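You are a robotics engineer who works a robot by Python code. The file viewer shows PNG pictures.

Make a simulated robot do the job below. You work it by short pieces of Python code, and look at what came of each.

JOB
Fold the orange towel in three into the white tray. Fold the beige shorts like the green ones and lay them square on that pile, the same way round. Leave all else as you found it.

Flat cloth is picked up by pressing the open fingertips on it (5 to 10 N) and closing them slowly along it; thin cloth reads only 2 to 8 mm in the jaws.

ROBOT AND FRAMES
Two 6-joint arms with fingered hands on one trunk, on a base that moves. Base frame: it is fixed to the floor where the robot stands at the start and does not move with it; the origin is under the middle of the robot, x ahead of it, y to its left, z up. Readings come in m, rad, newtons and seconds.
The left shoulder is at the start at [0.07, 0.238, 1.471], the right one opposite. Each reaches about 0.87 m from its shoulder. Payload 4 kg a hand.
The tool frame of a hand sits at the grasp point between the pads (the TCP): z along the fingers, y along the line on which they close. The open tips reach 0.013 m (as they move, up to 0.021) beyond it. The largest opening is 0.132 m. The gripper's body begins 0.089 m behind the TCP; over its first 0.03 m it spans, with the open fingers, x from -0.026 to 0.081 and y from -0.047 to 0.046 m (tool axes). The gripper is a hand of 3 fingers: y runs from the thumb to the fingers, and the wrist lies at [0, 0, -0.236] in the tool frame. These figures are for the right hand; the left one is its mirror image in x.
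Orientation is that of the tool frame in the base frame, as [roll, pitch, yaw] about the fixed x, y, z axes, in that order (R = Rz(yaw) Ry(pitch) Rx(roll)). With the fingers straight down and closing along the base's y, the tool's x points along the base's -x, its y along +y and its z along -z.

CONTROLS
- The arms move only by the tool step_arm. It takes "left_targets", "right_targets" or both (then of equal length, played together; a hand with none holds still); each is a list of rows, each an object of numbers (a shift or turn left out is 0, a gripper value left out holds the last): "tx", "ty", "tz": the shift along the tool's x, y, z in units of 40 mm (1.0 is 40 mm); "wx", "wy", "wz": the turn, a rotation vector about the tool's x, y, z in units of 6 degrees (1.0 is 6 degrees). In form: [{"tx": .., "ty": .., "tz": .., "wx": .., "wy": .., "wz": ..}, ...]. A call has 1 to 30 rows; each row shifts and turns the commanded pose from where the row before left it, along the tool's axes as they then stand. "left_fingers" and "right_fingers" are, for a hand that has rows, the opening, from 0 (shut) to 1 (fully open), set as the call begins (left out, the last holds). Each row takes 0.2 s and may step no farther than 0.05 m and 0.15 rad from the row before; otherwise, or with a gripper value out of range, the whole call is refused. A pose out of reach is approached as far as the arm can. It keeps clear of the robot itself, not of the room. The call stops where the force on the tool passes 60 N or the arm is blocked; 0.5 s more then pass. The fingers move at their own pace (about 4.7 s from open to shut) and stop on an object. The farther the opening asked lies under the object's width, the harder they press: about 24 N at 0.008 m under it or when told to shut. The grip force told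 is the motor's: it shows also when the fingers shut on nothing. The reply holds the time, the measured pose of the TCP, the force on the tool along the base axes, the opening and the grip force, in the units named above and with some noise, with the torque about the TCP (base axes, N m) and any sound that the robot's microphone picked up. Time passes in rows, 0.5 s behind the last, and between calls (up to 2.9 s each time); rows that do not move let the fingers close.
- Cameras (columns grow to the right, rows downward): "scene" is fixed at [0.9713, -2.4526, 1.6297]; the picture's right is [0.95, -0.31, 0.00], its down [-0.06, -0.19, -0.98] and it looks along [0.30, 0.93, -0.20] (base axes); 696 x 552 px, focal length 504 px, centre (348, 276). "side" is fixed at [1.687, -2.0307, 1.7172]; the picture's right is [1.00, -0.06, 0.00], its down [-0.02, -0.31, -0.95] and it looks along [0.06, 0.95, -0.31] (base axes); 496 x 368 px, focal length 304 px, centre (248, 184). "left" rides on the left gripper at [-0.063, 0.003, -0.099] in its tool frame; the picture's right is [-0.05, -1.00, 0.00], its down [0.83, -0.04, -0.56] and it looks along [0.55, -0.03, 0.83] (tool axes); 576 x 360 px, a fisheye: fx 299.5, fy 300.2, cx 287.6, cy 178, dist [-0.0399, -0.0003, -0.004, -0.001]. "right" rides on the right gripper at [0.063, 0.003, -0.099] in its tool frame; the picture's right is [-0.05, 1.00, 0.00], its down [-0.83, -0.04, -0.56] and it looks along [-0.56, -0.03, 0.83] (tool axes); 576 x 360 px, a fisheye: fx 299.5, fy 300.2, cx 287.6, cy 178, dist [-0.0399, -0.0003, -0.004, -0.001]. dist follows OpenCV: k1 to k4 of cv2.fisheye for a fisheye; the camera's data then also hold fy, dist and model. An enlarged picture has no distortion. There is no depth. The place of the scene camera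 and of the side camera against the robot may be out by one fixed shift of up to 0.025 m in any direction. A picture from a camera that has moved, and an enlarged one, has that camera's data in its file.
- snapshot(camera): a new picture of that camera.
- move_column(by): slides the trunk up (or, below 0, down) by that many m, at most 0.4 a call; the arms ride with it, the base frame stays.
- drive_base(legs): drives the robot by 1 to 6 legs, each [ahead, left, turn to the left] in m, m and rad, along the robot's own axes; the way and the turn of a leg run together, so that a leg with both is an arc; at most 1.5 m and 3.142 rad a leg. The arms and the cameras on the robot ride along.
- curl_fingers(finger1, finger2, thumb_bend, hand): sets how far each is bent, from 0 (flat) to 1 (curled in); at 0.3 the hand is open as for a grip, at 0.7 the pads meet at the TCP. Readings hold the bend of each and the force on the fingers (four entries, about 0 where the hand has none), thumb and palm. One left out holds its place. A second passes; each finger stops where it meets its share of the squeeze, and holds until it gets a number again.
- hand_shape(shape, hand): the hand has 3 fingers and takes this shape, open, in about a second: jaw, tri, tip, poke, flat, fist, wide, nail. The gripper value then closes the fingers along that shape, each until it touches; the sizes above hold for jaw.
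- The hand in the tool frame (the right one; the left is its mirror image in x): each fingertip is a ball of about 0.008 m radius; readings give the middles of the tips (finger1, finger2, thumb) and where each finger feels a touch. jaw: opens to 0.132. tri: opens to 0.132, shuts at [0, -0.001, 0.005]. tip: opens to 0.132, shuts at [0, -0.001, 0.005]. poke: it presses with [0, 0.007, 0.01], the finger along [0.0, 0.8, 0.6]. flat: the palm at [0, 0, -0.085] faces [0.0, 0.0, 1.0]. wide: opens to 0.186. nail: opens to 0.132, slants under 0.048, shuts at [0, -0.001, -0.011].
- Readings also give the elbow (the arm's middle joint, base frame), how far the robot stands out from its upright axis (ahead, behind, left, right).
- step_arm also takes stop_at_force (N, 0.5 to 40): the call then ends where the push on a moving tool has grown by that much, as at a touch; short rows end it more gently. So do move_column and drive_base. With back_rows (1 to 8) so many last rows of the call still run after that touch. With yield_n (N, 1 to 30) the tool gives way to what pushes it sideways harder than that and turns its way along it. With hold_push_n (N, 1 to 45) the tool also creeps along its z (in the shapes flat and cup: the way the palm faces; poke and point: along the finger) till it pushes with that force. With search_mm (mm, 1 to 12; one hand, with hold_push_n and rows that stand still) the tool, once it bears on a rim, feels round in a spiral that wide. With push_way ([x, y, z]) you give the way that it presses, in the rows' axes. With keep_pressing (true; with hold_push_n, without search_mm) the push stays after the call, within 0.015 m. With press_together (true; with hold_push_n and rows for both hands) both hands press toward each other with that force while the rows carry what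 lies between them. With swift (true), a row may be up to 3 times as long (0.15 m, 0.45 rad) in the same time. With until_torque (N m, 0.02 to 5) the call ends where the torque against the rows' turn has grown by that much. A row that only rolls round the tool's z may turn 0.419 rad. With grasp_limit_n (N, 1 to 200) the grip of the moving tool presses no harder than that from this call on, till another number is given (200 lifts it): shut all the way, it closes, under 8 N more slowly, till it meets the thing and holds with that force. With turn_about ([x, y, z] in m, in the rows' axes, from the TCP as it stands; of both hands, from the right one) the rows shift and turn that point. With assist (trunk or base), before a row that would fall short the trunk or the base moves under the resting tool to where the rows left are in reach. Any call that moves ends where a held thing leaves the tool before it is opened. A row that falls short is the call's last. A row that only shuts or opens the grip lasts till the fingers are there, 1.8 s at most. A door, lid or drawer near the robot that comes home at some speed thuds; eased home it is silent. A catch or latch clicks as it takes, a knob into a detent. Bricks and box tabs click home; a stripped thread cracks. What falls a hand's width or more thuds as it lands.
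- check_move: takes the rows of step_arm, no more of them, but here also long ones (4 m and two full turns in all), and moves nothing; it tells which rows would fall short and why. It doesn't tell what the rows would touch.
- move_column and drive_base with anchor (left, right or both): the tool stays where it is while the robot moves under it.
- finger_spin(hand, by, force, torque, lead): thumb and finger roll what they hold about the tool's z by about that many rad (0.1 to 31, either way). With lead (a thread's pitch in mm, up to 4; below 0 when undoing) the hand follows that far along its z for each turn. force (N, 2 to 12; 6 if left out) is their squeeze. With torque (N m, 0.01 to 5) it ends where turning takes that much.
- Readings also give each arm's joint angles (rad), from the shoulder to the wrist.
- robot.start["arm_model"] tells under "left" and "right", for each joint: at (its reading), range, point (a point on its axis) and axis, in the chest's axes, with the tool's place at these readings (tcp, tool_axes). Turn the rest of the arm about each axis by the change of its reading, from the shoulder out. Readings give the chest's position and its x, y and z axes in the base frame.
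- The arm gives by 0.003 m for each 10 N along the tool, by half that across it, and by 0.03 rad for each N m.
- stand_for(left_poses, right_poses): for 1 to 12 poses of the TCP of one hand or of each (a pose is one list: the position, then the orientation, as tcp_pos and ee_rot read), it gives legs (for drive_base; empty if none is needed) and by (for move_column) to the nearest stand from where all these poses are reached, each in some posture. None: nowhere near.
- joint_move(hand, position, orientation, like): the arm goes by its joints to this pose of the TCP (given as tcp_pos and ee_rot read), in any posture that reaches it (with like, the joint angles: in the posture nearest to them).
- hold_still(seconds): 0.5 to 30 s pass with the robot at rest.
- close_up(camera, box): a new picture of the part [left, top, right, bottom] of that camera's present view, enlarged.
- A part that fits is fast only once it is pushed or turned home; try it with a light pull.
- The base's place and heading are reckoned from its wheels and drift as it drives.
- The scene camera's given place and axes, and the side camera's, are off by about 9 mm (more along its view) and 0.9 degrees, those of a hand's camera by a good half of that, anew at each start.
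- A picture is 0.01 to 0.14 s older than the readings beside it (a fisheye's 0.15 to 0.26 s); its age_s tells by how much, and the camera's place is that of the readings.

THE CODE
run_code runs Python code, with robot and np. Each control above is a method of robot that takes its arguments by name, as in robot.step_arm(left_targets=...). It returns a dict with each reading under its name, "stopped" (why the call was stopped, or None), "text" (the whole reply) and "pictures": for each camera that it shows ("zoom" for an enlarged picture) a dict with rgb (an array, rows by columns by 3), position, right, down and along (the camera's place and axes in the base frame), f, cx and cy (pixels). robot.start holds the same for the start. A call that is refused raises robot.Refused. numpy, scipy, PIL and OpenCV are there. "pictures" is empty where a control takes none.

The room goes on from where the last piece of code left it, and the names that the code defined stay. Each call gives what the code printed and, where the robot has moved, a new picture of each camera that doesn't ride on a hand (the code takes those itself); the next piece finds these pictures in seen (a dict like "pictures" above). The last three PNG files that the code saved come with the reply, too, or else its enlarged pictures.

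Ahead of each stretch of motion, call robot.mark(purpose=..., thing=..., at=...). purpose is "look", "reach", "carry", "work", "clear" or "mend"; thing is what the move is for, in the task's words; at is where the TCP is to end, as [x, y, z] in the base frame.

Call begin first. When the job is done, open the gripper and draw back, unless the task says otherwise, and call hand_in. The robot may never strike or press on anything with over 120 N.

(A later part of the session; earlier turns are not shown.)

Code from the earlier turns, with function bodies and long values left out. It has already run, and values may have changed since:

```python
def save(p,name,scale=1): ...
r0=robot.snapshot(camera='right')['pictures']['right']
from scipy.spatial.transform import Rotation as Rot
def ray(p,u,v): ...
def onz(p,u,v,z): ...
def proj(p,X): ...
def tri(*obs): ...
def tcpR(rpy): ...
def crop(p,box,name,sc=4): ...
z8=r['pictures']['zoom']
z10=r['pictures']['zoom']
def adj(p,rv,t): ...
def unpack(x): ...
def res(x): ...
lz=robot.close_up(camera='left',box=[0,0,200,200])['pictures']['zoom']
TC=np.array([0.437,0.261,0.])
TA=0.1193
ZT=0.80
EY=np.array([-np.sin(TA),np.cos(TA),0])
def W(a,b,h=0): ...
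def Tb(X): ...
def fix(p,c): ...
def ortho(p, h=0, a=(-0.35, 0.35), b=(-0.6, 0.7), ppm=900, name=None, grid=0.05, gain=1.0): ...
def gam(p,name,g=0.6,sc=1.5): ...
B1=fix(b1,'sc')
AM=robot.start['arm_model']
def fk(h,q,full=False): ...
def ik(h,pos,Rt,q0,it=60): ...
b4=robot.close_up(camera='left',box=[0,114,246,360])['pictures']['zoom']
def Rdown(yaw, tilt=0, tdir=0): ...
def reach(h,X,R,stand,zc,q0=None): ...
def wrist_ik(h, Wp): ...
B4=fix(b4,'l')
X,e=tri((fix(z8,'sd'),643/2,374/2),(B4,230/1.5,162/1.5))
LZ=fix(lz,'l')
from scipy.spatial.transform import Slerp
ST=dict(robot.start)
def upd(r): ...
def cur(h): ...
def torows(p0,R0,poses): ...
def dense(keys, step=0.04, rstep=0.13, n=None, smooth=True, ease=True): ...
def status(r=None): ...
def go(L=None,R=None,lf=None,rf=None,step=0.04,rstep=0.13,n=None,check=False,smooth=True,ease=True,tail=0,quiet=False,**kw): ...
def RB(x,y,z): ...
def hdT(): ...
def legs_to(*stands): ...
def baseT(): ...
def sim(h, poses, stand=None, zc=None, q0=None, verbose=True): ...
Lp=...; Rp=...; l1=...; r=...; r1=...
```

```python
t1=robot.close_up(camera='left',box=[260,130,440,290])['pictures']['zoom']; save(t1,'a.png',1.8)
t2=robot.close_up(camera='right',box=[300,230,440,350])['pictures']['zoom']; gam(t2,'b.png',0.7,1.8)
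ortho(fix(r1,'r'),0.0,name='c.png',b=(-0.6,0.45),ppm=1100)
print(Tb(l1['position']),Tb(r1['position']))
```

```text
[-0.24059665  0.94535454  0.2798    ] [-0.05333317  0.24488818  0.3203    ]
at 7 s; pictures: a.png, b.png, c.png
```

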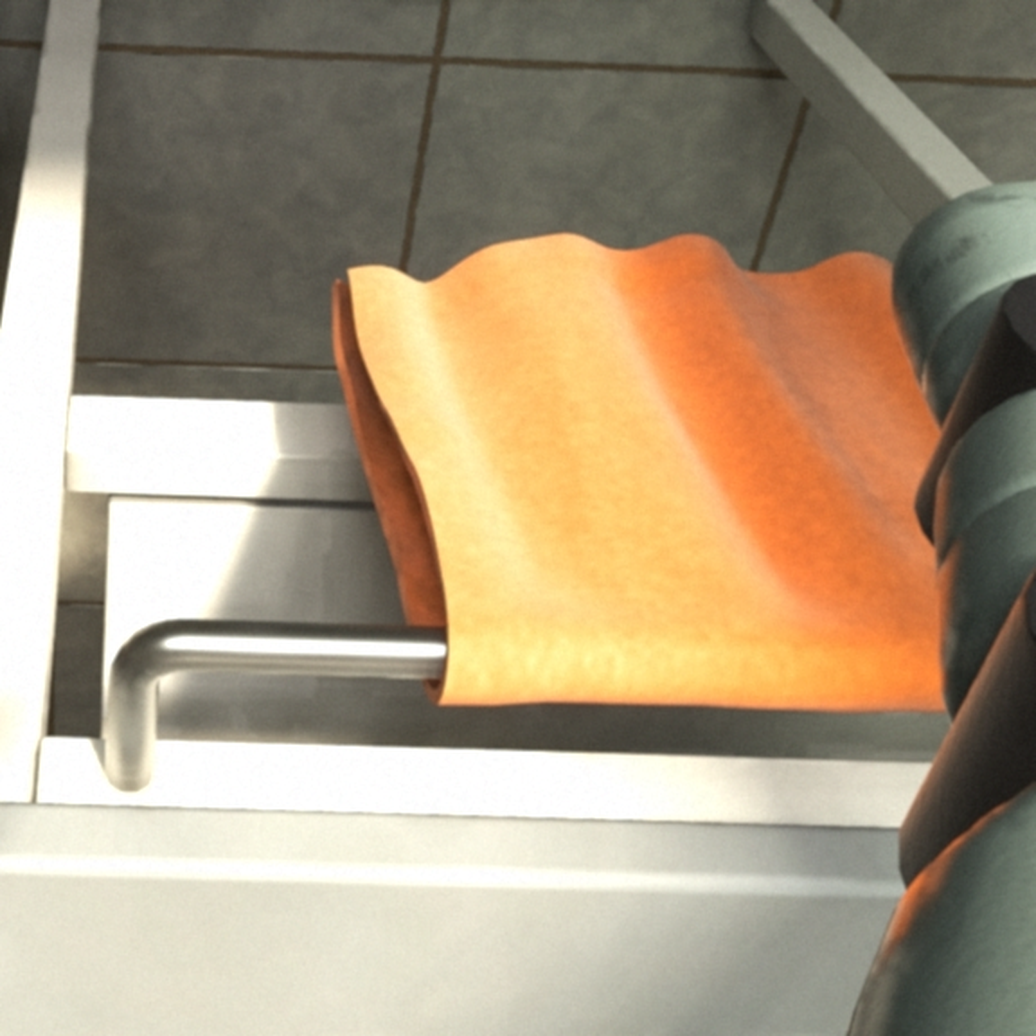

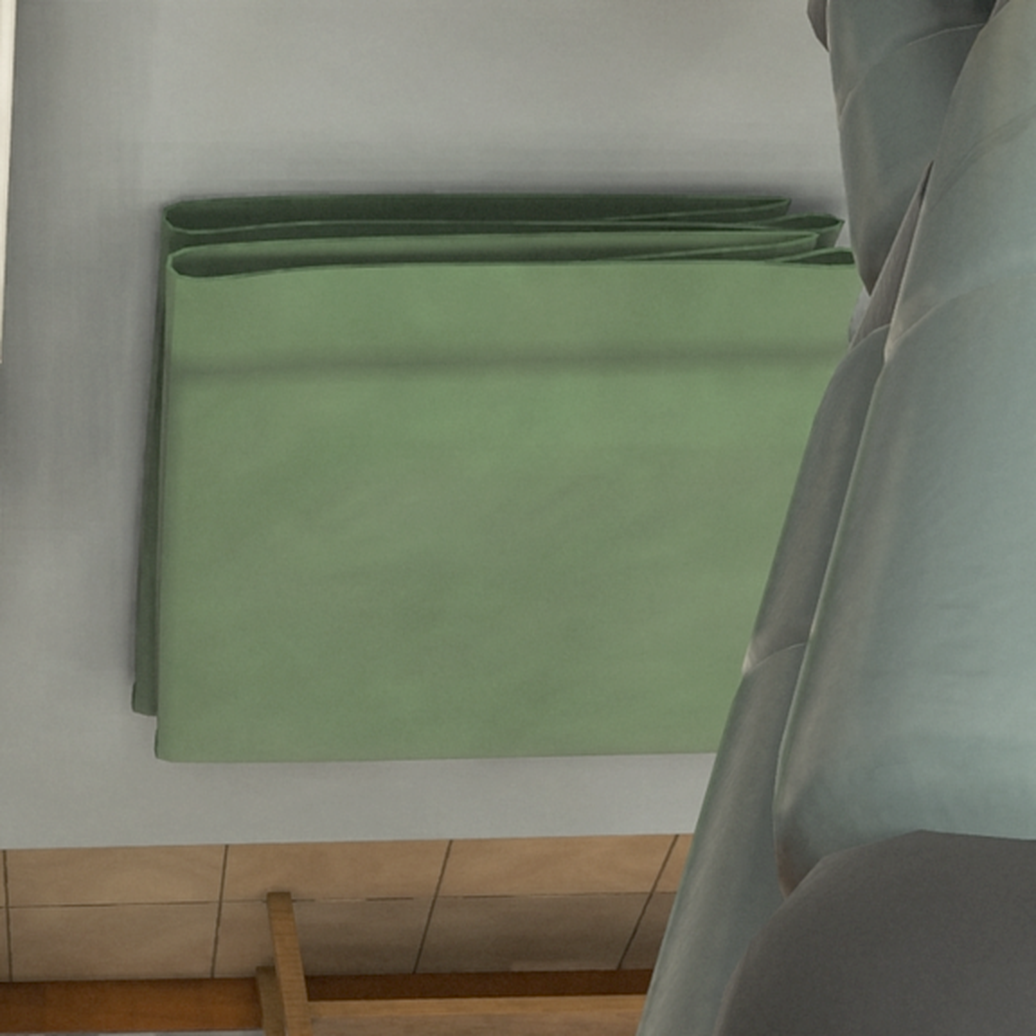

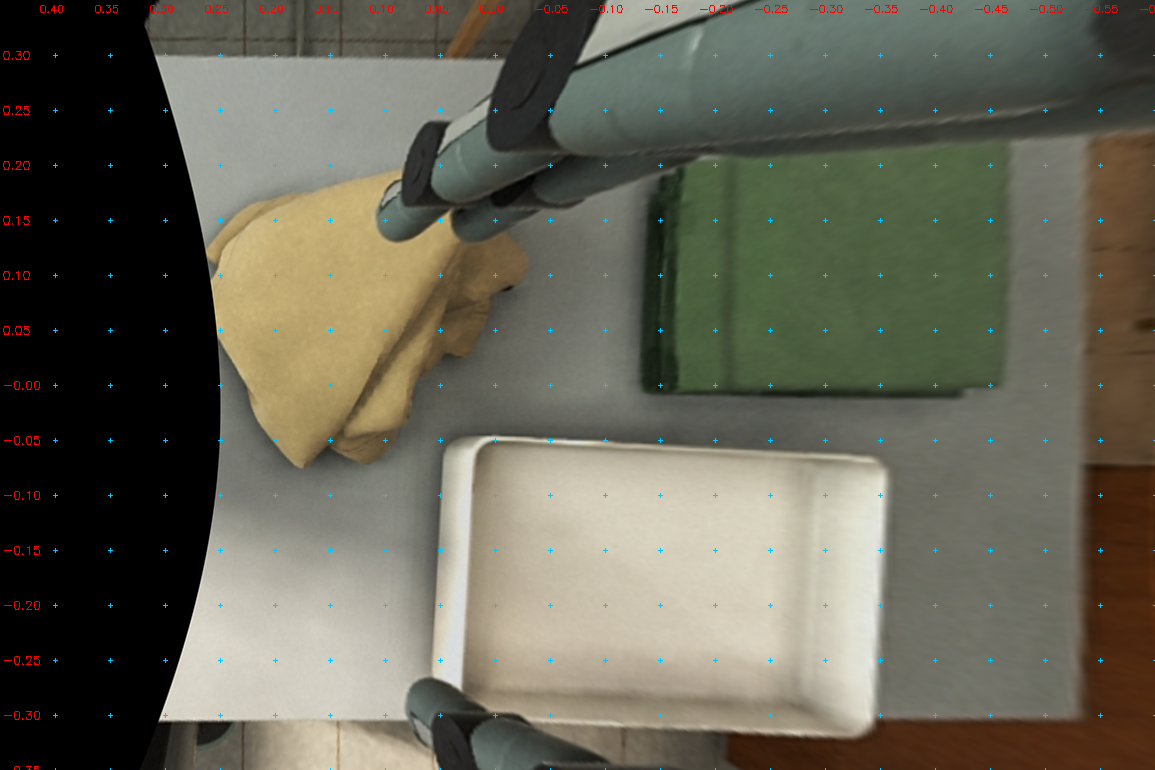

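```python
T1=fix(t1,'l'); L1=fix(l1,'l')
def onb(p,u,v,b):
    o,d=ray(p,u,v); return Tb(o+d*((b-(o-TC)@EY)/(d@EY)))
print('table corner',Tb(onz(L1,474/2,560/2,0.8)).round(3),'edge',Tb(onz(T1,100/1.8,873/1.8,0.8)).round(3),Tb(onz(T1,850/1.8,892/1.8,0.8)).round(3), 'far',Tb(onz(L1,1046/2,527/2,0.8)).round(3))
for z in (0.77,0.76,0.75,0.74): print(z,'rail',Tb(onz(T1,400/1.8,652/1.8,z)).round(3),Tb(onz(T1,200/1.8,647/1.8,z)).round(3),'edge',Tb(onz(T1,447/1.8,652/1.8,z)).round(3), 'dia',np.linalg.norm(onz(T1,400/1.8,627/1.8,z)-onz(T1,400/1.8,677/1.8,z)*1).round(4))
for b in (0.59,0.6,0.61,0.62):
    print(b,'outer hem',onb(T1,348/1.8,270/1.8,b).round(3),onb(T1,570/1.8,234/1.8,b).round(3),onb(T1,425/1.8,282/1.8,b).round(3),'inner',onb(T1,337/1.8,282/1.8,b).round(3))
print('apron',onb(T1,128/1.8,778/1.8,0.535).round(3),onb(T1,128/1.8,741/1.8,0.535).round(3))
```

```text
table corner [-0.305  0.558  0.   ] edge [-0.238  0.553  0.   ] [-0.009  0.555  0.   ] far [0.279 0.559 0.   ]
0.77 rail [-0.152  0.621 -0.03 ] [-0.212  0.62  -0.03 ] edge [-0.138  0.622 -0.03 ] dia 0.0211
0.76 rail [-0.149  0.611 -0.04 ] [-0.211  0.61  -0.04 ] edge [-0.135  0.611 -0.04 ] dia 0.0218
0.75 rail [-0.147  0.6   -0.05 ] [-0.21   0.599 -0.05 ] edge [-0.132  0.601 -0.05 ] dia 0.0225
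0.74 rail [-0.144  0.59  -0.06 ] [-0.209  0.589 -0.06 ] edge [-0.128  0.591 -0.06 ] dia 0.0232
0.59 outer hem [-0.135  0.59  -0.294] [-0.023  0.59  -0.336] [-0.101  0.59  -0.287] inner [-0.141  0.59  -0.284]
0.6 outer hem [-0.138  0.6   -0.278] [-0.029  0.6   -0.318] [-0.105  0.6   -0.271] inner [-0.144  0.6   -0.268]
0.61 outer hem [-0.141  0.61  -0.262] [-0.035  0.61  -0.301] [-0.109  0.61  -0.255] inner [-0.147  0.61  -0.252]
0.62 outer hem [-0.144  0.62  -0.246] [-0.042  0.62  -0.283] [-0.113  0.62  -0.239] inner [-0.149  0.62  -0.236]
apron [-0.23   0.535 -0.05 ] [-0.23   0.535 -0.066]
at 7 s; pictures: none, as the robot has not moved
```

```python
for z in (0,0.05,0.1,0.15,0.2):
    print(z,'left cam',Tb(onz(B4,408/1.5,65/1.5,z))[:2].round(2),'scene rim',Tb(onz(B1,105/1.5,60/1.5,z))[:2].round(2),'scene tip',Tb(onz(B1,132/1.5,135/1.5,z))[:2].round(2))
f1=robot.close_up(camera='scene',box=[0,365,80,430])['pictures']['zoom']; gam(f1,'a.png',0.6,1)
f2=robot.close_up(camera='side',box=[0,60,110,300])['pictures']['zoom']; gam(f2,'b.png',0.7,2.5)
def Rh(yaw,fwd=0,side=0,hd=None):
    # yaw in table frame; fwd: tips lean along table direction yaw+90deg.. given explicitly below
    pass
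def Rt(yaw,ta=0,tb=0):
    # fingers down, leaning by ta toward +a and tb toward +b (rad, as a rotation vector)
    m=np.hypot(ta,tb); return Rdown(yaw,m,np.arctan2(tb,ta)) if m>1e-9 else Rdown(yaw)
qL0=[0.4,0,0,1.2,0,-1.5,0]; qR0=[0.4,0,0,1.2,0,-1.5,0]
for stand in [(-0.2,0.95,-1.05),(-0.12,0.97,-1.25),(0,0.98,-1.57),(-0.3,0.92,-0.8)]:
  for zc in (1.47,1.40):
    o=[]
    for h,a,t in(('left',0.095,-0.26),('right',-0.105,0.26)):
        ps=[(W(a,0.612,-0.04),Rt(-np.pi,t)),(W(a,0.612,0.06),Rt(-np.pi,t)),(W(a,0.69,-0.06),Rt(-np.pi,t))]
        o.append([('%.3f'%x[1],'%.2f j%d'%(x[2],x[3])) for x in sim(h,ps,stand,zc,qL0,False)])
    print(stand,zc,o)
```

```text
0 left cam [-0.42  1.43] scene rim [-0.55  1.49] scene tip [-0.47  1.15]
0.05 left cam [-0.4   1.38] scene rim [-0.53  1.36] scene tip [-0.45  1.03]
0.1 left cam [-0.38  1.33] scene rim [-0.51  1.22] scene tip [-0.43  0.91]
0.15 left cam [-0.36  1.27] scene rim [-0.48  1.09] scene tip [-0.41  0.79]
0.2 left cam [-0.34  1.22] scene rim [-0.46  0.96] scene tip [-0.39  0.67]
(-0.2, 0.95, -1.05) 1.47 [[('0.000', '0.24 j1'), ('0.000', '0.19 j1'), ('0.000', '0.30 j1')], [('0.000', '0.17 j1'), ('0.000', '0.06 j1'), ('0.000', '0.08 j1')]]
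(-0.2, 0.95, -1.05) 1.4 [[('0.000', '0.21 j1'), ('0.000', '0.15 j1'), ('0.000', '0.27 j1')], [('0.000', '0.10 j1'), ('0.028', '0.00 j1'), ('0.015', '0.00 j1')]]
(-0.12, 0.97, -1.25) 1.47 [[('0.000', '0.24 j1'), ('0.000', '0.19 j1'), ('0.000', '0.27 j1')], [('0.000', '0.21 j1'), ('0.000', '0.13 j1'), ('0.000', '0.15 j1')]]
(-0.12, 0.97, -1.25) 1.4 [[('0.000', '0.20 j1'), ('0.000', '0.13 j1'), ('0.000', '0.24 j1')], [('0.000', '0.16 j1'), ('0.000', '0.04 j1'), ('0.000', '0.07 j1')]]
(0, 0.98, -1.57) 1.47 [[('0.000', '0.23 j1'), ('0.000', '0.17 j1'), ('0.000', '0.22 j1')], [('0.000', '0.25 j1'), ('0.000', '0.19 j1'), ('0.000', '0.24 j1')]]
(0, 0.98, -1.57) 1.4 [[('0.000', '0.19 j1'), ('0.000', '0.10 j1'), ('0.000', '0.17 j1')], [('0.000', '0.21 j1'), ('0.000', '0.13 j1'), ('0.000', '0.19 j1')]]
(-0.3, 0.92, -0.8) 1.47 [[('0.044', '0.07 j3'), ('1.349', '0.00 j0'), ('1.433', '0.00 j0')], [('0.000', '0.13 j1'), ('0.000', '0.01 j1'), ('0.000', '0.02 j1')]]
(-0.3, 0.92, -0.8) 1.4 [[('0.000', '0.20 j1'), ('0.000', '0.15 j1'), ('0.000', '0.27 j1')], [('0.000', '0.05 j1'), ('0.069', '0.00 j1'), ('0.065', '0.00 j1')]]
at 7 s; pictures: a.png, b.png
```

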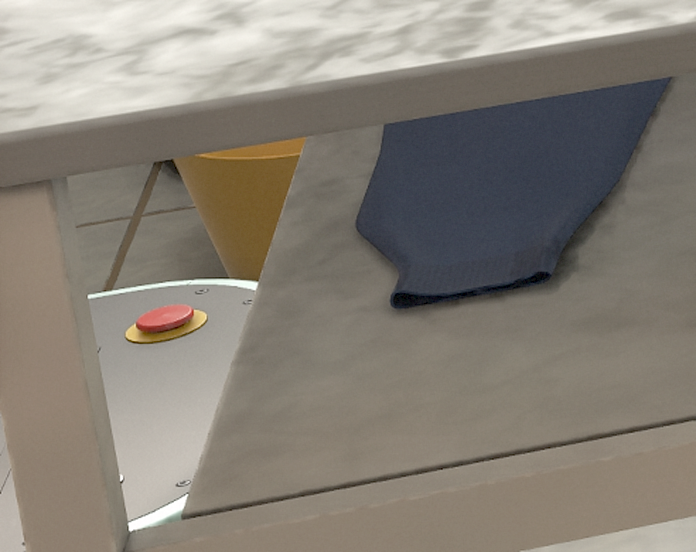

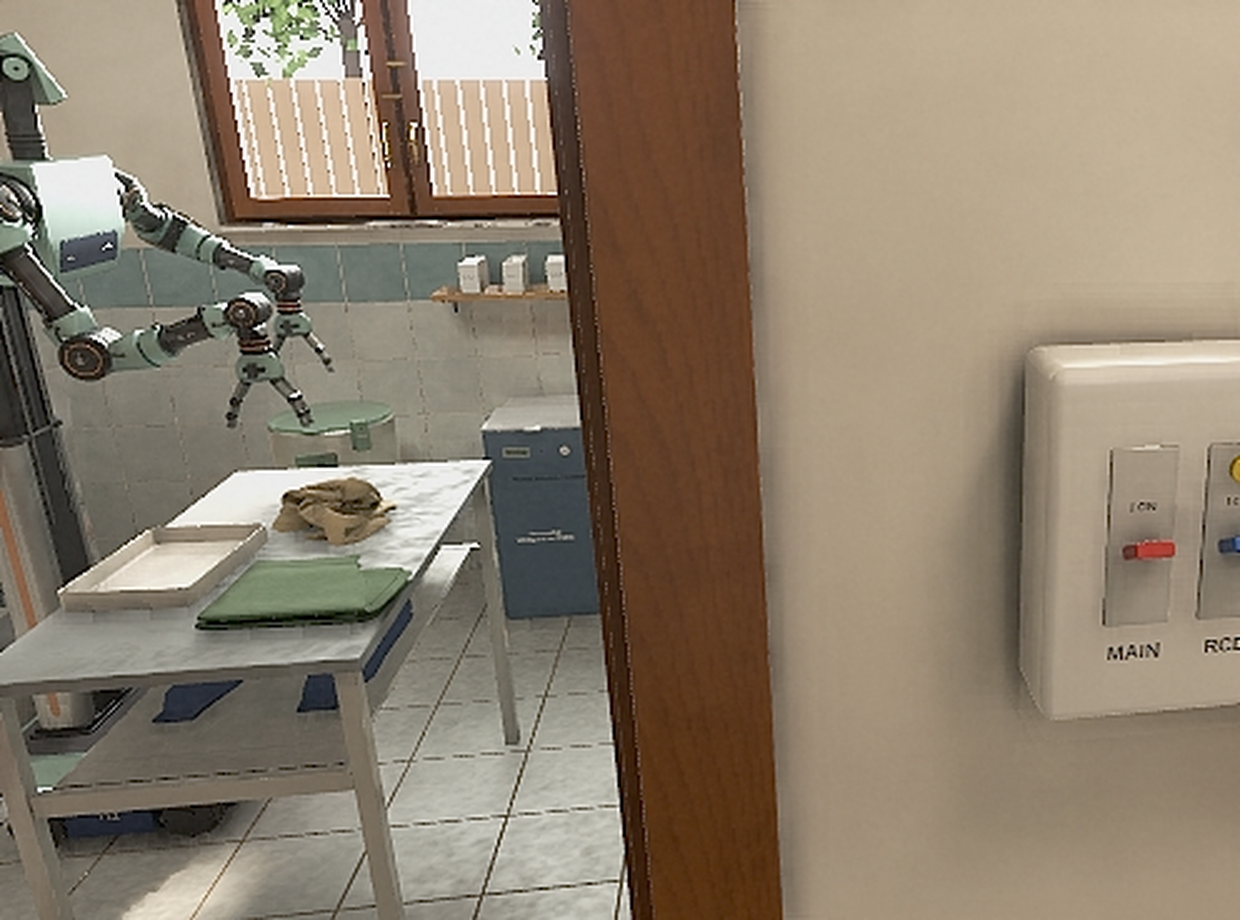

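```python
def rpy(R): return [float(v) for v in Rot.from_matrix(R).as_euler('xyz')]
def Rb(yaw,fw=0,lf=0):
    # in the robot's own axes: tips lean forward by fw and to the left by lf
    m=np.hypot(fw,lf); return Rdown(hdT()+yaw,m,hdT()+np.arctan2(lf,fw)) if m>1e-9 else Rdown(hdT()+yaw)
pL=RB(0.46,0.12,0.97); RL=Rb(-np.pi/2-0.2,0.05,-0.22)
o=sim('left',[(pL,RL)],q0=qL0)
robot.mark(purpose='reach',thing='orange towel',at=[float(v) for v in pL])
r=upd(robot.joint_move(hand='left',position=[float(v) for v in pL],orientation=rpy(RL),like=[float(v) for v in o[0][0]])); status()
l2=robot.snapshot(camera='left')['pictures']['left']; save(l2,'a.png',2)
```

```text
l [-0.1   0.52  0.17] e 0.000 q [ 0.11 -0.21  0.    1.68  0.01 -1.74 -0.18] m 0.19 j1 elbow [-0.43  0.57  0.36]
Traceback (most recent call last):
  File "code20", line 9, in <module>
    r=upd(robot.joint_move(hand='left',position=[float(v) for v in pL],orientation=rpy(RL),like=[float(v) for v in o[0][0]])); status()
          ~~~~~~~~~~~~~~~~^^^^^^^^^^^^^^^^^^^^^^^^^^^^^^^^^^^^^^^^^^^^^^^^^^^^^^^^^^^^^^^^^^^^^^^^^^^^^^^^^^^^^^^^^^^^^^^^^^
Refused: it found no way there; nothing moved
at 7 s; pictures: scene, side
```

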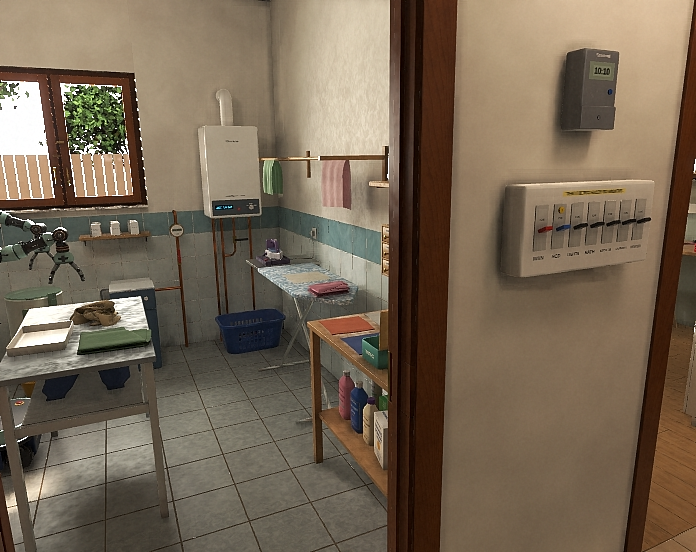

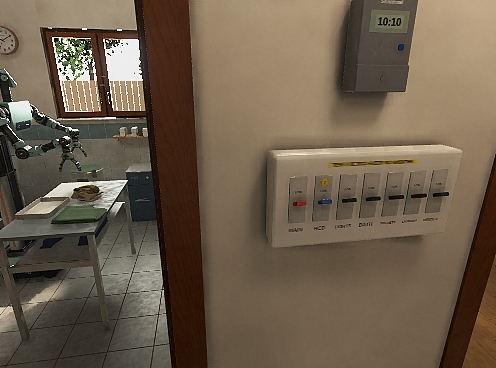

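```python
def fkw(h,q):
    Rc=np.array(ST['chest axes']).T; c=np.array(ST['chest position'])-[0,0,0.003]
    p,R=fk(h,q); return c+Rc@p,Rc@R
qa=np.array(ST['left_joint angles']); qb=o[0][0]
ps=[fkw('left',qa+(qb-qa)*u) for u in np.linspace(0,1,26)]
print(np.round(ps[0][0]-cur('left')[0],4))
for (p,R),u in list(zip(ps,np.linspace(0,1,26)))[::2]: print(round(u,2),Tb(p).round(2),R[:,2].round(2))
rows=torows(*cur('left'),ps[1:])
print(max(np.linalg.norm([r_['tx'],r_['ty'],r_['tz']]) for r_ in rows)*.04,max(np.linalg.norm([r_['wx'],r_['wy'],r_['wz']]) for r_ in rows)*np.radians(6))
print(robot.check_move(left_targets=rows)['text'])
```

```text
[-0.002  -0.0016 -0.0014]
0.0 [-0.24  0.88  0.18] [-0. -0. -1.]
0.08 [-0.18  0.81  0.18] [ 0.27 -0.24 -0.93]
0.16 [-0.12  0.75  0.21] [ 0.55 -0.38 -0.74]
0.24 [-0.06  0.73  0.26] [ 0.78 -0.38 -0.5 ]
0.32 [-0.01  0.74  0.31] [ 0.93 -0.26 -0.25]
0.4 [0.02 0.77 0.34] [ 1.   -0.03 -0.08]
0.48 [0.03 0.8  0.35] [ 0.97  0.22 -0.03]
0.56 [0.03 0.83 0.33] [ 0.89  0.45 -0.1 ]
0.64 [0.01 0.84 0.28] [ 0.76  0.59 -0.28]
0.72 [-0.    0.81  0.23] [ 0.62  0.59 -0.52]
0.8 [-0.03  0.75  0.18] [ 0.47  0.47 -0.75]
0.88 [-0.06  0.67  0.16] [ 0.32  0.23 -0.92]
0.96 [-0.09  0.57  0.16] [ 0.16 -0.07 -0.98]
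0.05423196619204549 0.1964244564727745
left hand would fall short: row 25 (row 25: the arm would meet the robot's body; short by 0.037 m and 0.122 rad; no clear posture reaches the last pose from here; it does with the base -0.1 m ahead and 0.0 to the left; it does with the tool turned by [-0.209, -0.175, 0.017] rad about the base axes; with assist the robot looks for a place from which the rows are in reach)
left fingertips at the last pose, as now bent (base frame): [[0.343, 0.744, 0.974], [0.345, 0.767, 0.969], [0.196, 0.767, 0.959]]
at 7 s; pictures: scene, side
```

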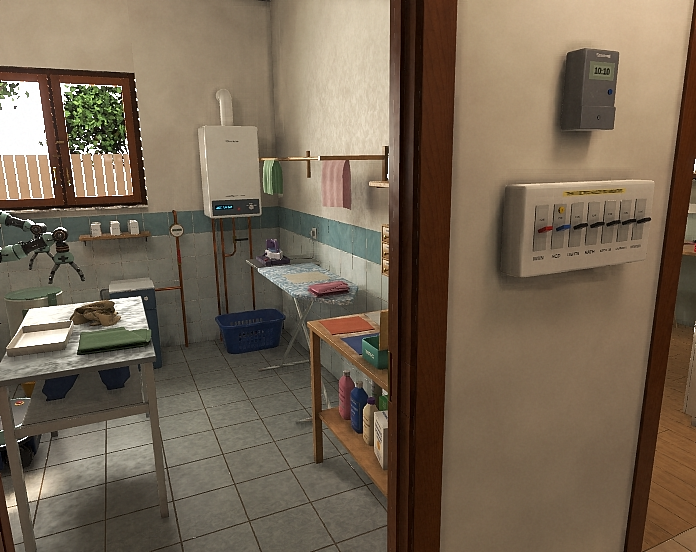

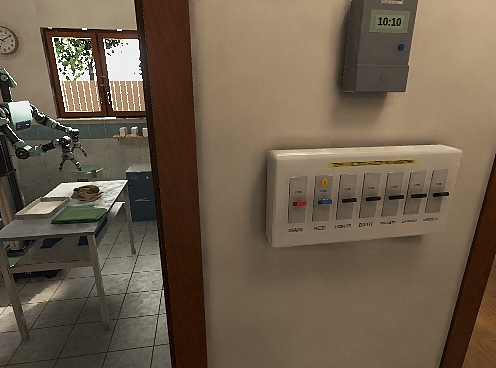

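```python
def chk(h,poses):
    rows=torows(*cur(h),poses); t=robot.check_move(**{h+'_targets':rows})['text']; return t.split('\n')[0]
qa=np.array(ST['right_joint angles'])
lim={}
for q1 in (-0.4,-0.2,0,0.2,0.4,0.6,0.8,1.0,1.3):
    line=''
    for q2 in (0.05,0,-0.05,-0.1,-0.15,-0.2,-0.25,-0.3,-0.35,-0.39):
        qb_=np.array([q1,q2,0,1.3,0,-1.3,0]); qm=np.array([q1,0.1,0,1.3,0,-1.3,0])
        t=chk('right',[fkw('right',(qa+qm)/2),fkw('right',qm),fkw('right',qb_)])
        line+='#' if 'every row' in t else ('b' if 'body' in t else 'o')
    print(q1,line)
```

```text
-0.4 #####bbbbb
-0.2 #####bbbbb
0 #####bbbbb
0.2 #####bbbbb
0.4 #####bbbbb
0.6 #######bbb
0.8 ########bb
1.0 #########b
1.3 ##########
at 7 s; pictures: scene, side
```

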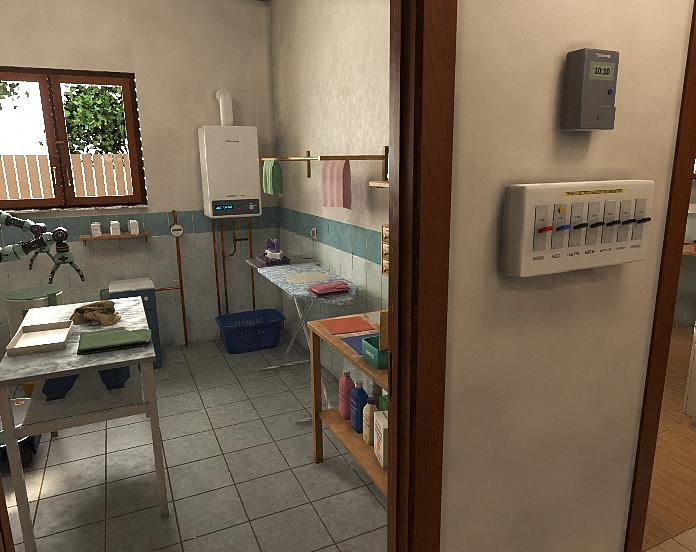

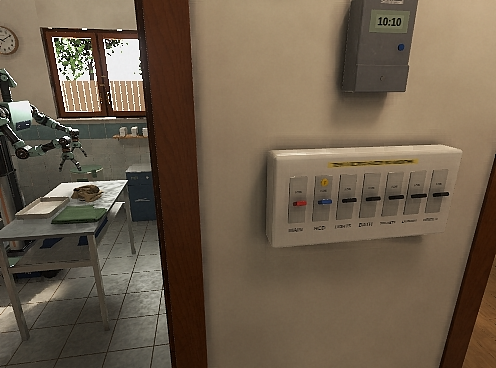

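```python
def q2min(q1): return np.interp(q1,[0.4,0.6,0.8,1.0,1.3],[-0.15,-0.25,-0.30,-0.35,-0.39])
def margin(h,q):
    rg=np.array(AM[h]['range']); m=np.minimum(q-rg[:,0],rg[:,1]-q); m[2]=9; m[1]=min(m[1],q[1]-q2min(q[0])); m[3]-=0.15; return m
def sim(h,poses,stand=None,zc=None,q0=None,verbose=True):
    stand=baseT() if stand is None else stand; zc=ST['chest position'][2] if zc is None else zc
    Rc=Rot.from_euler('z',TA+stand[2]).as_matrix(); c=W(stand[0],stand[1])+Rc@[0.003,0,0]; c[2]=zc-0.003
    q=np.array(ST[h+'_joint angles'] if q0 is None else q0,float); out=[]
    for p,R in poses:
        qn,e=ik(h,Rc.T@(p-c),Rc.T@R,q,30); m=margin(h,qn)
        if e<0.01: q=qn
        el=Tb(Rc@fk(h,qn,True)[2][3]+c); out.append((qn.copy(),e,m.min(),int(m.argmin()),el))
        if verbose: print(h[0],Tb(p).round(2),'e %.3f'%e,'q',qn.round(2),'m %.2f j%d'%(m.min(),m.argmin()),'elbow',el.round(2))
    return out
pL=RB(0.50,0.14,0.99); RL=Rb(-np.pi/2-0.2,0.15,-0.26)
o=sim('left',[(pL,RL)],q0=qL0)
robot.mark(purpose='reach',thing='orange towel',at=[float(v) for v in pL])
try:
    r=upd(robot.joint_move(hand='left',position=[float(v) for v in pL],orientation=rpy(RL),like=[float(v) for v in o[0][0]])); status()
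    l2=robot.snapshot(camera='left')['pictures']['left']; save(l2,'a.png',2)
except robot.Refused as e: print('refused',e)
```

```text
l [-0.06  0.54  0.19] e 0.000 q [ 0.17 -0.11  0.    1.67  0.15 -1.69 -0.16] m 0.04 j1 elbow [-0.41  0.6   0.36]
l T [-0.0642  0.5367  0.1903] F [0.5 0.1 0.1] w 0.1319 g 0.1 q [ 0.16 -0.11  0.    1.68  0.15 -1.68 -0.16]
r T [-0.0567  0.1787  0.2203] F [ 0.  -0.1  0.2] w 0.1319 g 0.2 q [ 0.32 -0.06  0.    1.6  -0.06 -1.92 -0.01]
base [-0.1726, 0.5921, 0.109] chest z 1.471 stopped None t 13.8
at 14 s; pictures: scene, side, a.png
```

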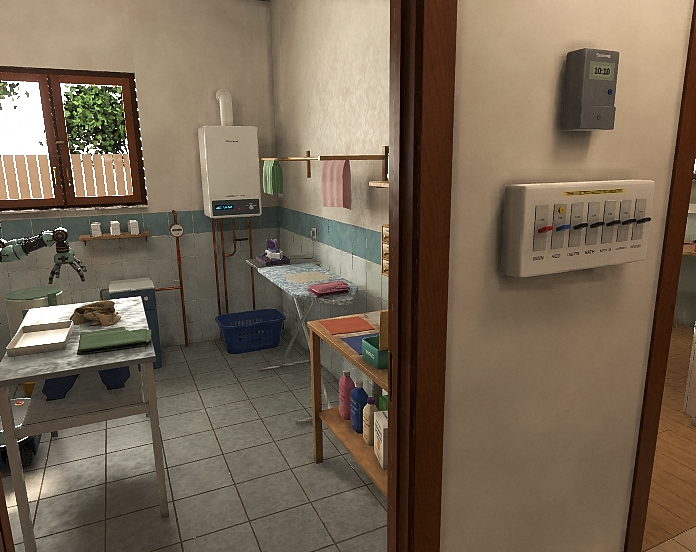

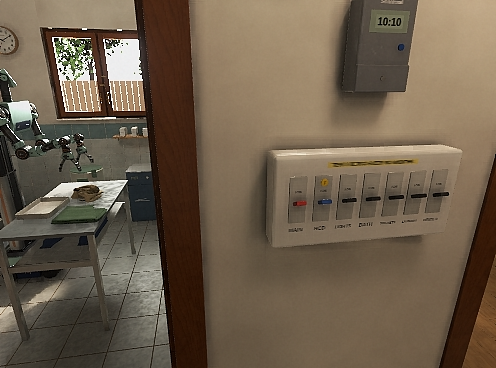

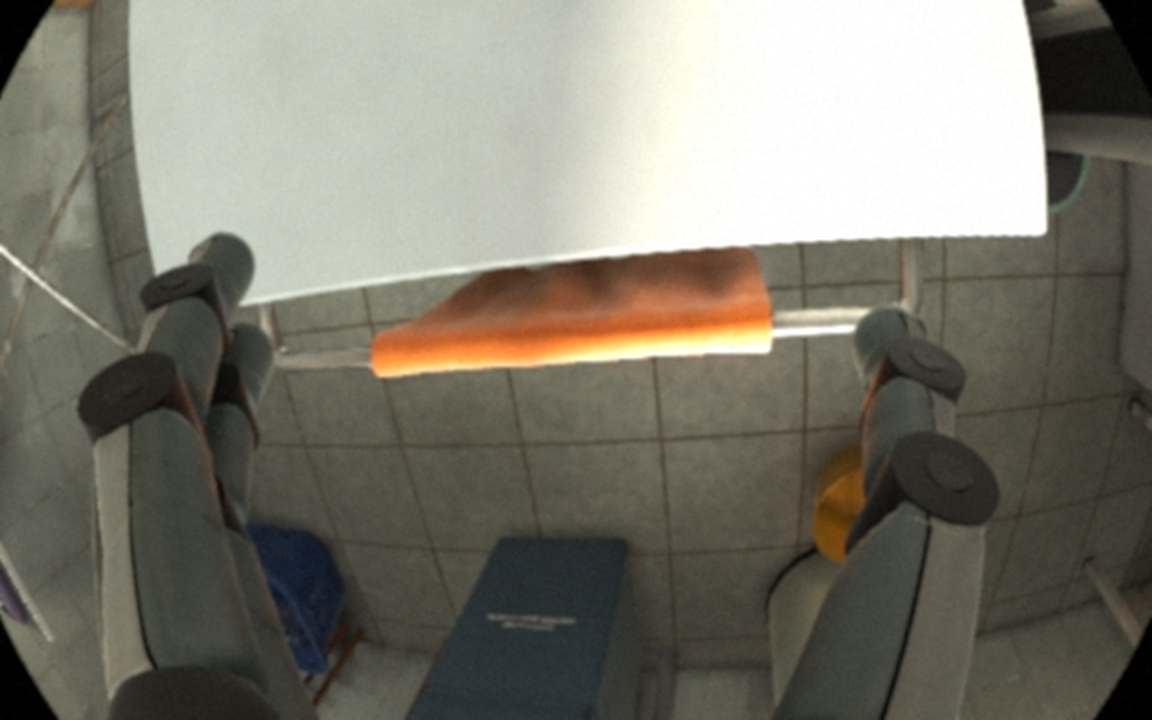

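```python
L2=fix(l2,'l')
k1=robot.close_up(camera='left',box=[370,190,490,310])['pictures']['zoom']; gam(k1,'a.png',0.7,1.5); K1=fix(k1,'l')
print('towel near end',Tb(tri((L2,772/2,323/2),(T1,447/1.8,652/1.8))[0]).round(4),tri((L2,772/2,323/2),(T1,447/1.8,652/1.8))[1])
for z in (0.762,):
    for uv in [(372,357),(772,323),(320,360),(830,321),(570,367),(570,330)]: print(uv,Tb(onz(L2,uv[0]/2,uv[1]/2,z)).round(4))
print('table',[Tb(onz(L2,u/2,v/2,0.8)).round(3) for u,v in[(1046,235),(800,241),(300,297),(1025,10),(130,20)]])
ortho(L2,-0.8,a=(-1.0,0.6),b=(0.5,1.7),ppm=600,grid=0.1,name='b.png',gain=1.5)
ortho(L2,-0.68,a=(-1.0,0.6),b=(0.5,1.7),ppm=600,grid=0.1,name='c.png',gain=1.5)
```

```text
towel near end [-0.1328  0.6054 -0.0458] [0.0004, 0.0004]
(372, 357) [ 0.1295  0.6073 -0.038 ]
(772, 323) [-0.1314  0.6032 -0.038 ]
(320, 360) [ 0.1755  0.6067 -0.038 ]
(830, 321) [-0.167   0.6041 -0.038 ]
(570, 367) [-0.008   0.6227 -0.038 ]
(570, 330) [-0.0112  0.5992 -0.038 ]
table [array([-0.298,  0.549,  0.   ]), array([-0.144,  0.55 ,  0.   ]), array([0.149, 0.553, 0.   ]), array([-0.299,  0.419,  0.   ]), array([0.296, 0.303, 0.   ])]
at 14 s; pictures: a.png, b.png, c.png
```

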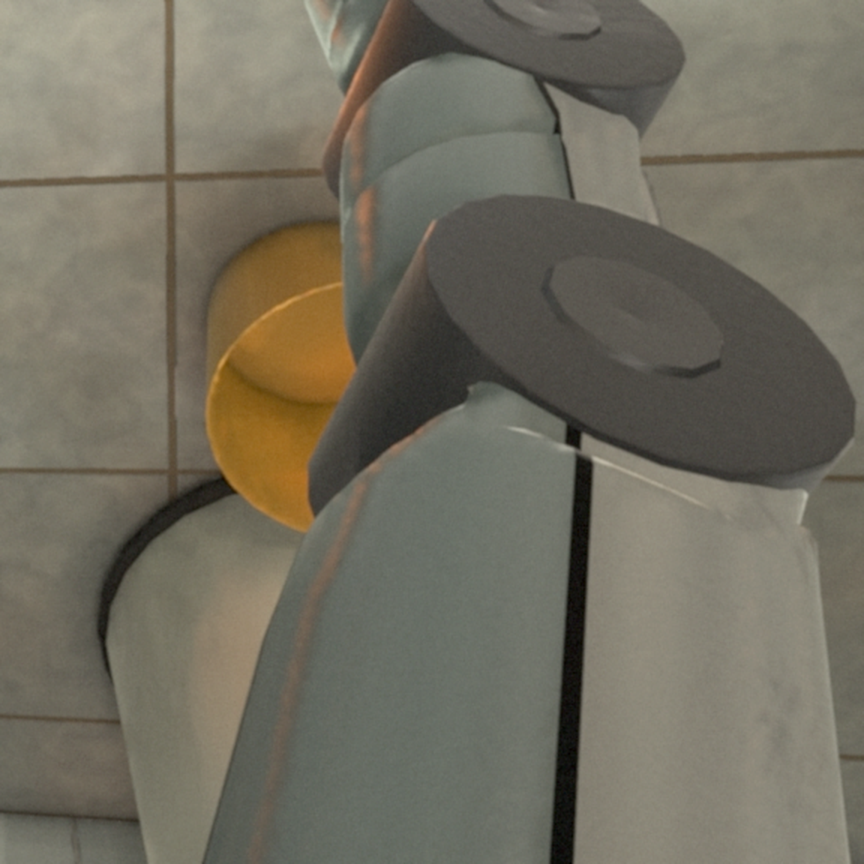

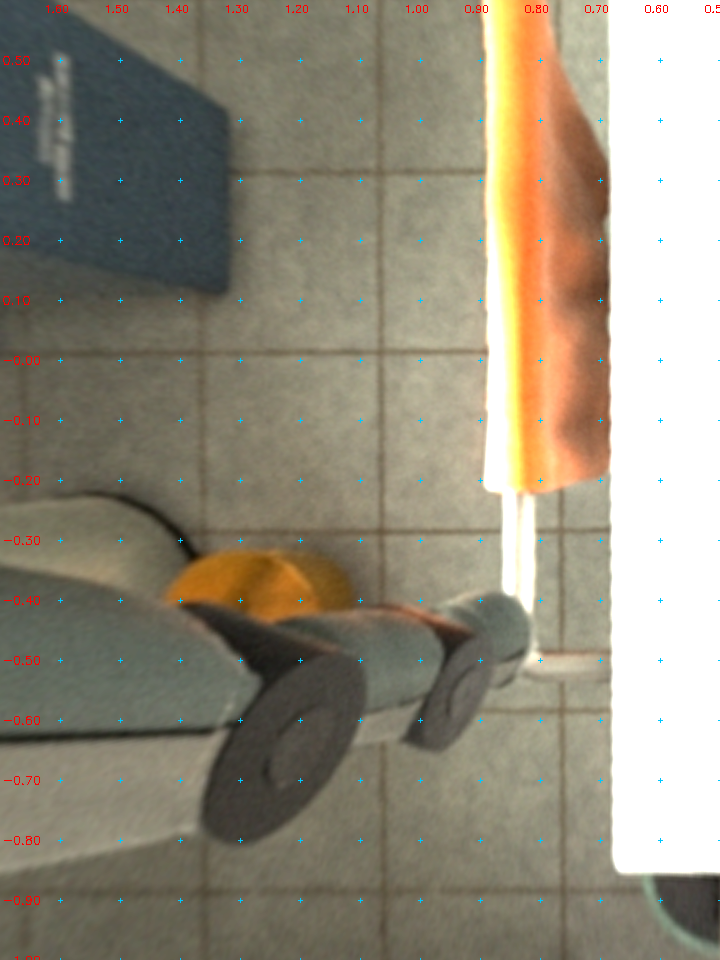

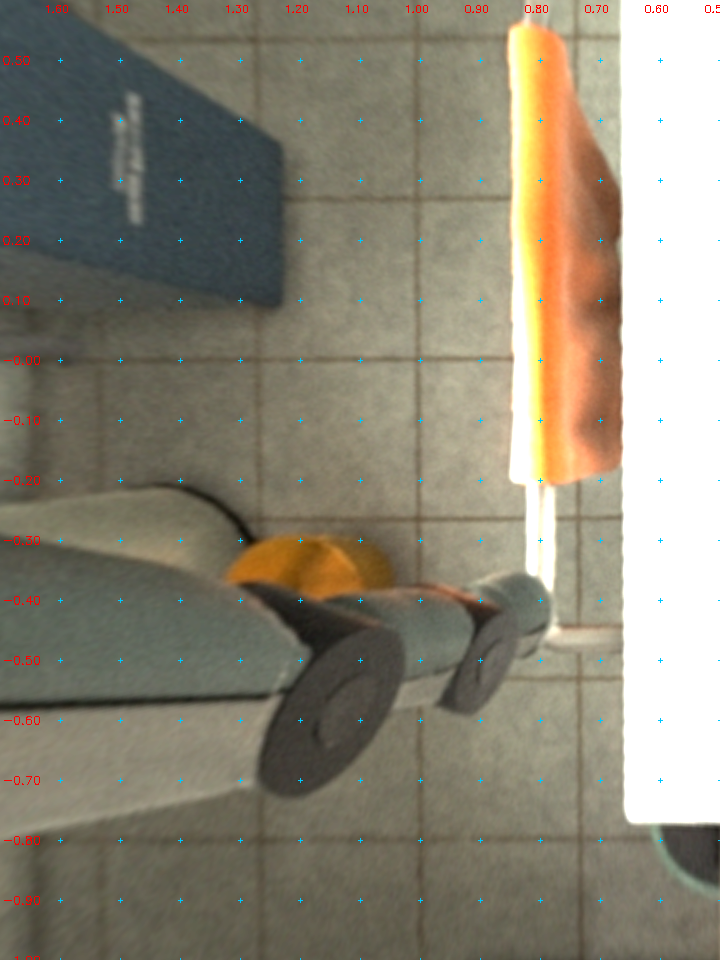

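```python
U=np.array([0.0306,-0.320]);F=np.array([-0.0294,-0.3155])
_q4=np.linspace(0.035,2.513,400)
def _v(q4): return np.stack([U[0]+F[0]*np.cos(q4)-F[1]*np.sin(q4),U[1]+F[0]*np.sin(q4)+F[1]*np.cos(q4)],-1)
_d=np.linalg.norm(_v(_q4),axis=1); _i=_d.argmax()
def fastm(h,P,Z):
    # P: TCP in chest frame (...,3), Z: tool z; gives margin (rad) and elbow height
    sg=1 if h=='left' else -1
    w=P-0.236*Z-np.array([0.0669,sg*0.2376,0]); d=np.linalg.norm(w,axis=-1)
    q4=np.interp(-d,-_d[_i:],_q4[_i:]); v=_v(q4)
    s2=np.clip(sg*w[...,1]/np.maximum(-v[...,1],1e-3),-1,1); q2=np.arcsin(s2)
    q1=np.arctan2(w[...,0],-w[...,2])-np.arctan2(v[...,0],-v[...,1]*np.cos(q2))
    fx,fz=np.sin(q4),-np.cos(q4); fy=-fz*np.sin(q2)*sg; fz=fz*np.cos(q2)
    f=np.stack([fx*np.cos(q1)-fz*np.sin(q1),fy,fx*np.sin(q1)+fz*np.cos(q1)],-1)
    q6=np.arccos(np.clip((f*Z).sum(-1),-1,1))
    m=np.minimum.reduce([q2-q2min(q1),2.0-q6,2.5-q4,(_d[_i]-0.008-d)*4,(1-np.abs(s2))*2,q1+1.1])
    ez=U[0]*np.sin(q1)+U[1]*np.cos(q2)*np.cos(q1)
    return m,ez
def tochest(Pt,stand,zc):
    # Pt in table coords (a,b,h)
    c,s_=np.cos(stand[2]),np.sin(stand[2]); da=Pt[...,0]-stand[0]; db=Pt[...,1]-stand[1]
    return np.stack(np.broadcast_arrays(c*da+s_*db-0.003,-s_*da+c*db,Pt[...,2]+ZT-zc+0.003),-1)
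def zvec(ta,tb,hd):
    m=np.hypot(ta,tb)+1e-9; za,zb=np.sin(m)*ta/m,np.sin(m)*tb/m; c,s_=np.cos(hd),np.sin(hd)
    return np.stack(np.broadcast_arrays(c*za+s_*zb,-s_*za+c*zb,-np.cos(m)),-1)
def clear(stand):
    def sd(pa,pb,hx,hy,r,cx=0):
        c,s_=np.cos(stand[2]),np.sin(stand[2]); da=pa-stand[0];db=pb-stand[1]
        x=np.abs(c*da+s_*db-cx)-(hx-r);y=np.abs(-s_*da+c*db)-(hy-r)
        return np.hypot(np.maximum(x,0),np.maximum(y,0))+np.minimum(np.maximum(x,y),0)-r
    o=[sd(a,b,0.245,0.25,0.06)-0.028 for a in(-0.268,0.268) for b in(-0.52,0.52)]
    o.append(sd(-0.40,1.21,0.245,0.25,0.06)-0.11)
    # column against table top and rail
    e=np.array([(a,b) for a in np.linspace(-0.3,0.3,13) for b in np.linspace(-0.55,0.62,25)])
    o.append(sd(e[:,0],e[:,1],0.11,0.10,0.02,-0.10).min())
    return min(o)
TAg,TBg=np.meshgrid(np.linspace(-0.5,0.5,21),np.linspace(-0.5,0.15,14))
def besttilt(h,pts,stand,zc,TAg=TAg,TBg=TBg,need=0.04,wb=1.5):
    Z=zvec(TAg,TBg,stand[2]); ok=np.ones(TAg.shape,bool)
    for pt in pts:
        m,ez=fastm(h,tochest(np.array(pt),stand,zc),Z); ok&=(m>need)
    c=np.where(ok,np.hypot(TAg,wb*TBg),9); i=np.unravel_index(c.argmin(),c.shape)
    return c[i],round(TAg[i],2),round(TBg[i],2)
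print(fastm('left',tochest(Tb(cur('left')[0]),baseT(),1.471),np.array(ST['chest axes'])@cur('left')[1][:,2]))
out=[]
for hd in np.arange(-1.57,1.3,0.131):
  best=(9,)
  for a in np.arange(-0.65,0.05,0.04):
    for b in np.arange(0.1,1.05,0.04):
      st=(a,b,hd)
      if not 0.3<np.hypot(a,b-0.606)<0.72 or clear(st)<0.025: continue
      for zc in (1.47,1.37,1.27,1.17):
        near,far=('right','left') if hd<0.1 else ('left','right')
        n_=besttilt(near,[(-0.10,0.606,-0.05),(-0.10,0.606,0.03)],st,zc)
        if n_[0]>=best[0]: continue
        f_=besttilt(far,[(0.10,0.606,-0.05),(0.10,0.606,0.03)],st,zc)
        c=max(n_[0],f_[0])
        if c<best[0]: best=(round(c,2),np.round(st,2),zc,n_[1:],f_[1:],round(clear(st),3))
  print(round(hd,2),best)
```

```text
(np.float64(0.03415718507083419), np.float64(-0.308445654645504))
-1.57 (np.float64(0.45), array([-0.01,  1.02, -1.57]), 1.47, (np.float64(0.45), np.float64(0.0)), (np.float64(-0.35), np.float64(0.0)), np.float64(0.03))
-1.44 (9,)
-1.31 (np.float64(0.55), array([-0.09,  0.9 , -1.31]), 1.47, (np.float64(0.5), np.float64(0.15)), (np.float64(-0.4), np.float64(-0.05)), np.float64(0.027))
-1.18 (np.float64(0.55), array([-0.13,  0.9 , -1.18]), 1.47, (np.float64(0.5), np.float64(0.15)), (np.float64(-0.45), np.float64(0.0)), np.float64(0.035))
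-1.05 (np.float64(0.84), array([-0.13,  0.9 , -1.05]), 1.47, (np.float64(0.4), np.float64(0.05)), (np.float64(-0.5), np.float64(-0.45)), np.float64(0.049))
-0.92 (9,)
-0.78 (9,)
-0.65 (9,)
-0.52 (9,)
-0.39 (9,)
-0.26 (9,)
-0.13 (9,)
0.0 (9,)
0.13 (9,)
0.26 (9,)
0.4 (9,)
0.53 (9,)
0.66 (np.float64(0.9), array([-0.45,  0.26,  0.66]), 1.17, (np.float64(0.5), np.float64(-0.5)), (np.float64(-0.05), np.float64(0.1)), np.float64(0.03))
0.79 (np.float64(0.72), array([-0.41,  0.18,  0.79]), 1.17, (np.float64(0.5), np.float64(-0.35)), (np.float64(0.0), np.float64(0.15)), np.float64(0.042))
0.92 (np.float64(0.7), array([-0.45,  0.14,  0.92]), 1.17, (np.float64(0.2), np.float64(-0.45)), (np.float64(0.2), np.float64(0.15)), np.float64(0.072))
1.05 (np.float64(0.69), array([-0.41,  0.1 ,  1.05]), 1.17, (np.float64(0.35), np.float64(-0.4)), (np.float64(0.15), np.float64(0.1)), np.float64(0.028))
1.18 (9,)
at 14 s; pictures: none, as the robot has not moved
```

```python
_clear0=clear
def clear(stand):
    c,s_=np.cos(stand[2]),np.sin(stand[2]); pa=np.linspace(0.10,0.42,9); da=pa-stand[0]; db=1.315-stand[1]
    x=np.abs(c*da+s_*db)-0.185;y=np.abs(-s_*da+c*db)-0.19
    return min(_clear0(stand),(np.hypot(np.maximum(x,0),np.maximum(y,0))-0.06).min())
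def trace(legs):
    bx,by,hd=ST['robot x, y, heading']; out=[]
    for l in legs:
        cs=[]
        for i in range(20):
            h_=hd+l[2]/40; bx+=(np.cos(h_)*l[0]-np.sin(h_)*l[1])/20; by+=(np.sin(h_)*l[0]+np.cos(h_)*l[1])/20; hd+=l[2]/20
            st=np.r_[Tb([bx,by,0])[:2],hd-TA]; cs.append(clear(st))
        print(np.round(l,3),'end',st.round(3),'min clear',round(min(cs),3),np.argmin(cs))
trace(legs_to((-0.575,0.815,0),(-0.25,0.825,0),(-0.06,0.90,-0.5),(0.02,1.02,-np.pi/2)))
trace(legs_to((-0.575,0.815,0),(-0.2,0.825,0),(0.02,1.02,-np.pi/2)))
trace(legs_to((-0.575,0.815,0),(-0.15,0.825,0),(0.0,0.93,-1.3),(0.01,1.02,-np.pi/2)))
st=(0.01,1.02,-np.pi/2)
for h,a,t in(('left',0.105,-0.38),('right',-0.105,0.38)):
    sim(h,[(W(a,0.606,0.12),Rt(-np.pi,t,-0.1)),(W(a,0.606,-0.05),Rt(-np.pi,t,-0.1)),(W(a,0.606,0.05),Rt(-np.pi,t,-0.1)),(W(a,0.69,-0.06),Rt(-np.pi,t,-0.1))],st,1.471,qL0)
```

```text
[-0.011  0.414  0.01 ] end [-0.575  0.815  0.   ] min clear 0.024 0
[0.325 0.01  0.   ] end [-0.25   0.825  0.   ] min clear 0.021 6
[ 0.167  0.121 -0.5  ] end [-0.06  0.9  -0.5 ] min clear -0.027 6
[-0.065  0.136 -1.071] end [ 0.02   1.02  -1.571] min clear 0.006 13
[-0.011  0.414  0.01 ] end [-0.575  0.815  0.   ] min clear 0.024 0
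[0.375 0.01  0.   ] end [-0.2    0.825  0.   ] min clear 0.02 5
[ 0.02   0.326 -1.571] end [ 0.02   1.02  -1.571] min clear -0.042 3
[-0.011  0.414  0.01 ] end [-0.575  0.815  0.   ] min clear 0.024 0
[0.425 0.01  0.   ] end [-0.15   0.825  0.   ] min clear 0.02 5
[ 0.06   0.187 -1.3  ] end [ 0.    0.93 -1.3 ] min clear 0.009 2
[-0.088  0.022 -0.271] end [ 0.01   1.02  -1.571] min clear 0.034 10
l [0.11 0.61 0.12] e 0.000 q [-0.08 -0.18  0.    1.7   0.21 -1.53 -0.02] m -0.03 j1 elbow [0.19 0.95 0.35]
l [ 0.11  0.61 -0.05] e 0.000 q [ 0.11 -0.1   0.    0.92  0.35 -0.95 -0.18] m 0.05 j1 elbow [0.21 0.88 0.36]
l [0.11 0.61 0.05] e 0.000 q [-0.05 -0.14  0.    1.45  0.25 -1.31 -0.07] m 0.01 j1 elbow [0.2  0.94 0.35]
l [ 0.11  0.69 -0.06] e 0.000 q [-0.14 -0.11  0.    1.16  0.33 -0.95 -0.21] m 0.04 j1 elbow [0.21 0.97 0.35]
r [-0.11  0.61  0.12] e 0.000 q [-0.08 -0.12  0.    1.71  0.26 -1.54 -0.01] m 0.03 j1 elbow [-0.19  0.95  0.35]
r [-0.11  0.61 -0.05] e 0.000 q [ 0.11 -0.07  0.    0.93  0.38 -0.97 -0.2 ] m 0.08 j1 elbow [-0.21  0.89  0.35]
r [-0.11  0.61  0.05] e 0.000 q [-0.05 -0.09  0.    1.46  0.29 -1.32 -0.07] m 0.06 j1 elbow [-0.2   0.94  0.35]
r [-0.11  0.69 -0.06] e 0.000 q [-0.15 -0.08  0.    1.17  0.37 -0.96 -0.22] m 0.07 j1 elbow [-0.2   0.97  0.35]
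at 14 s; pictures: none, as the robot has not moved
```

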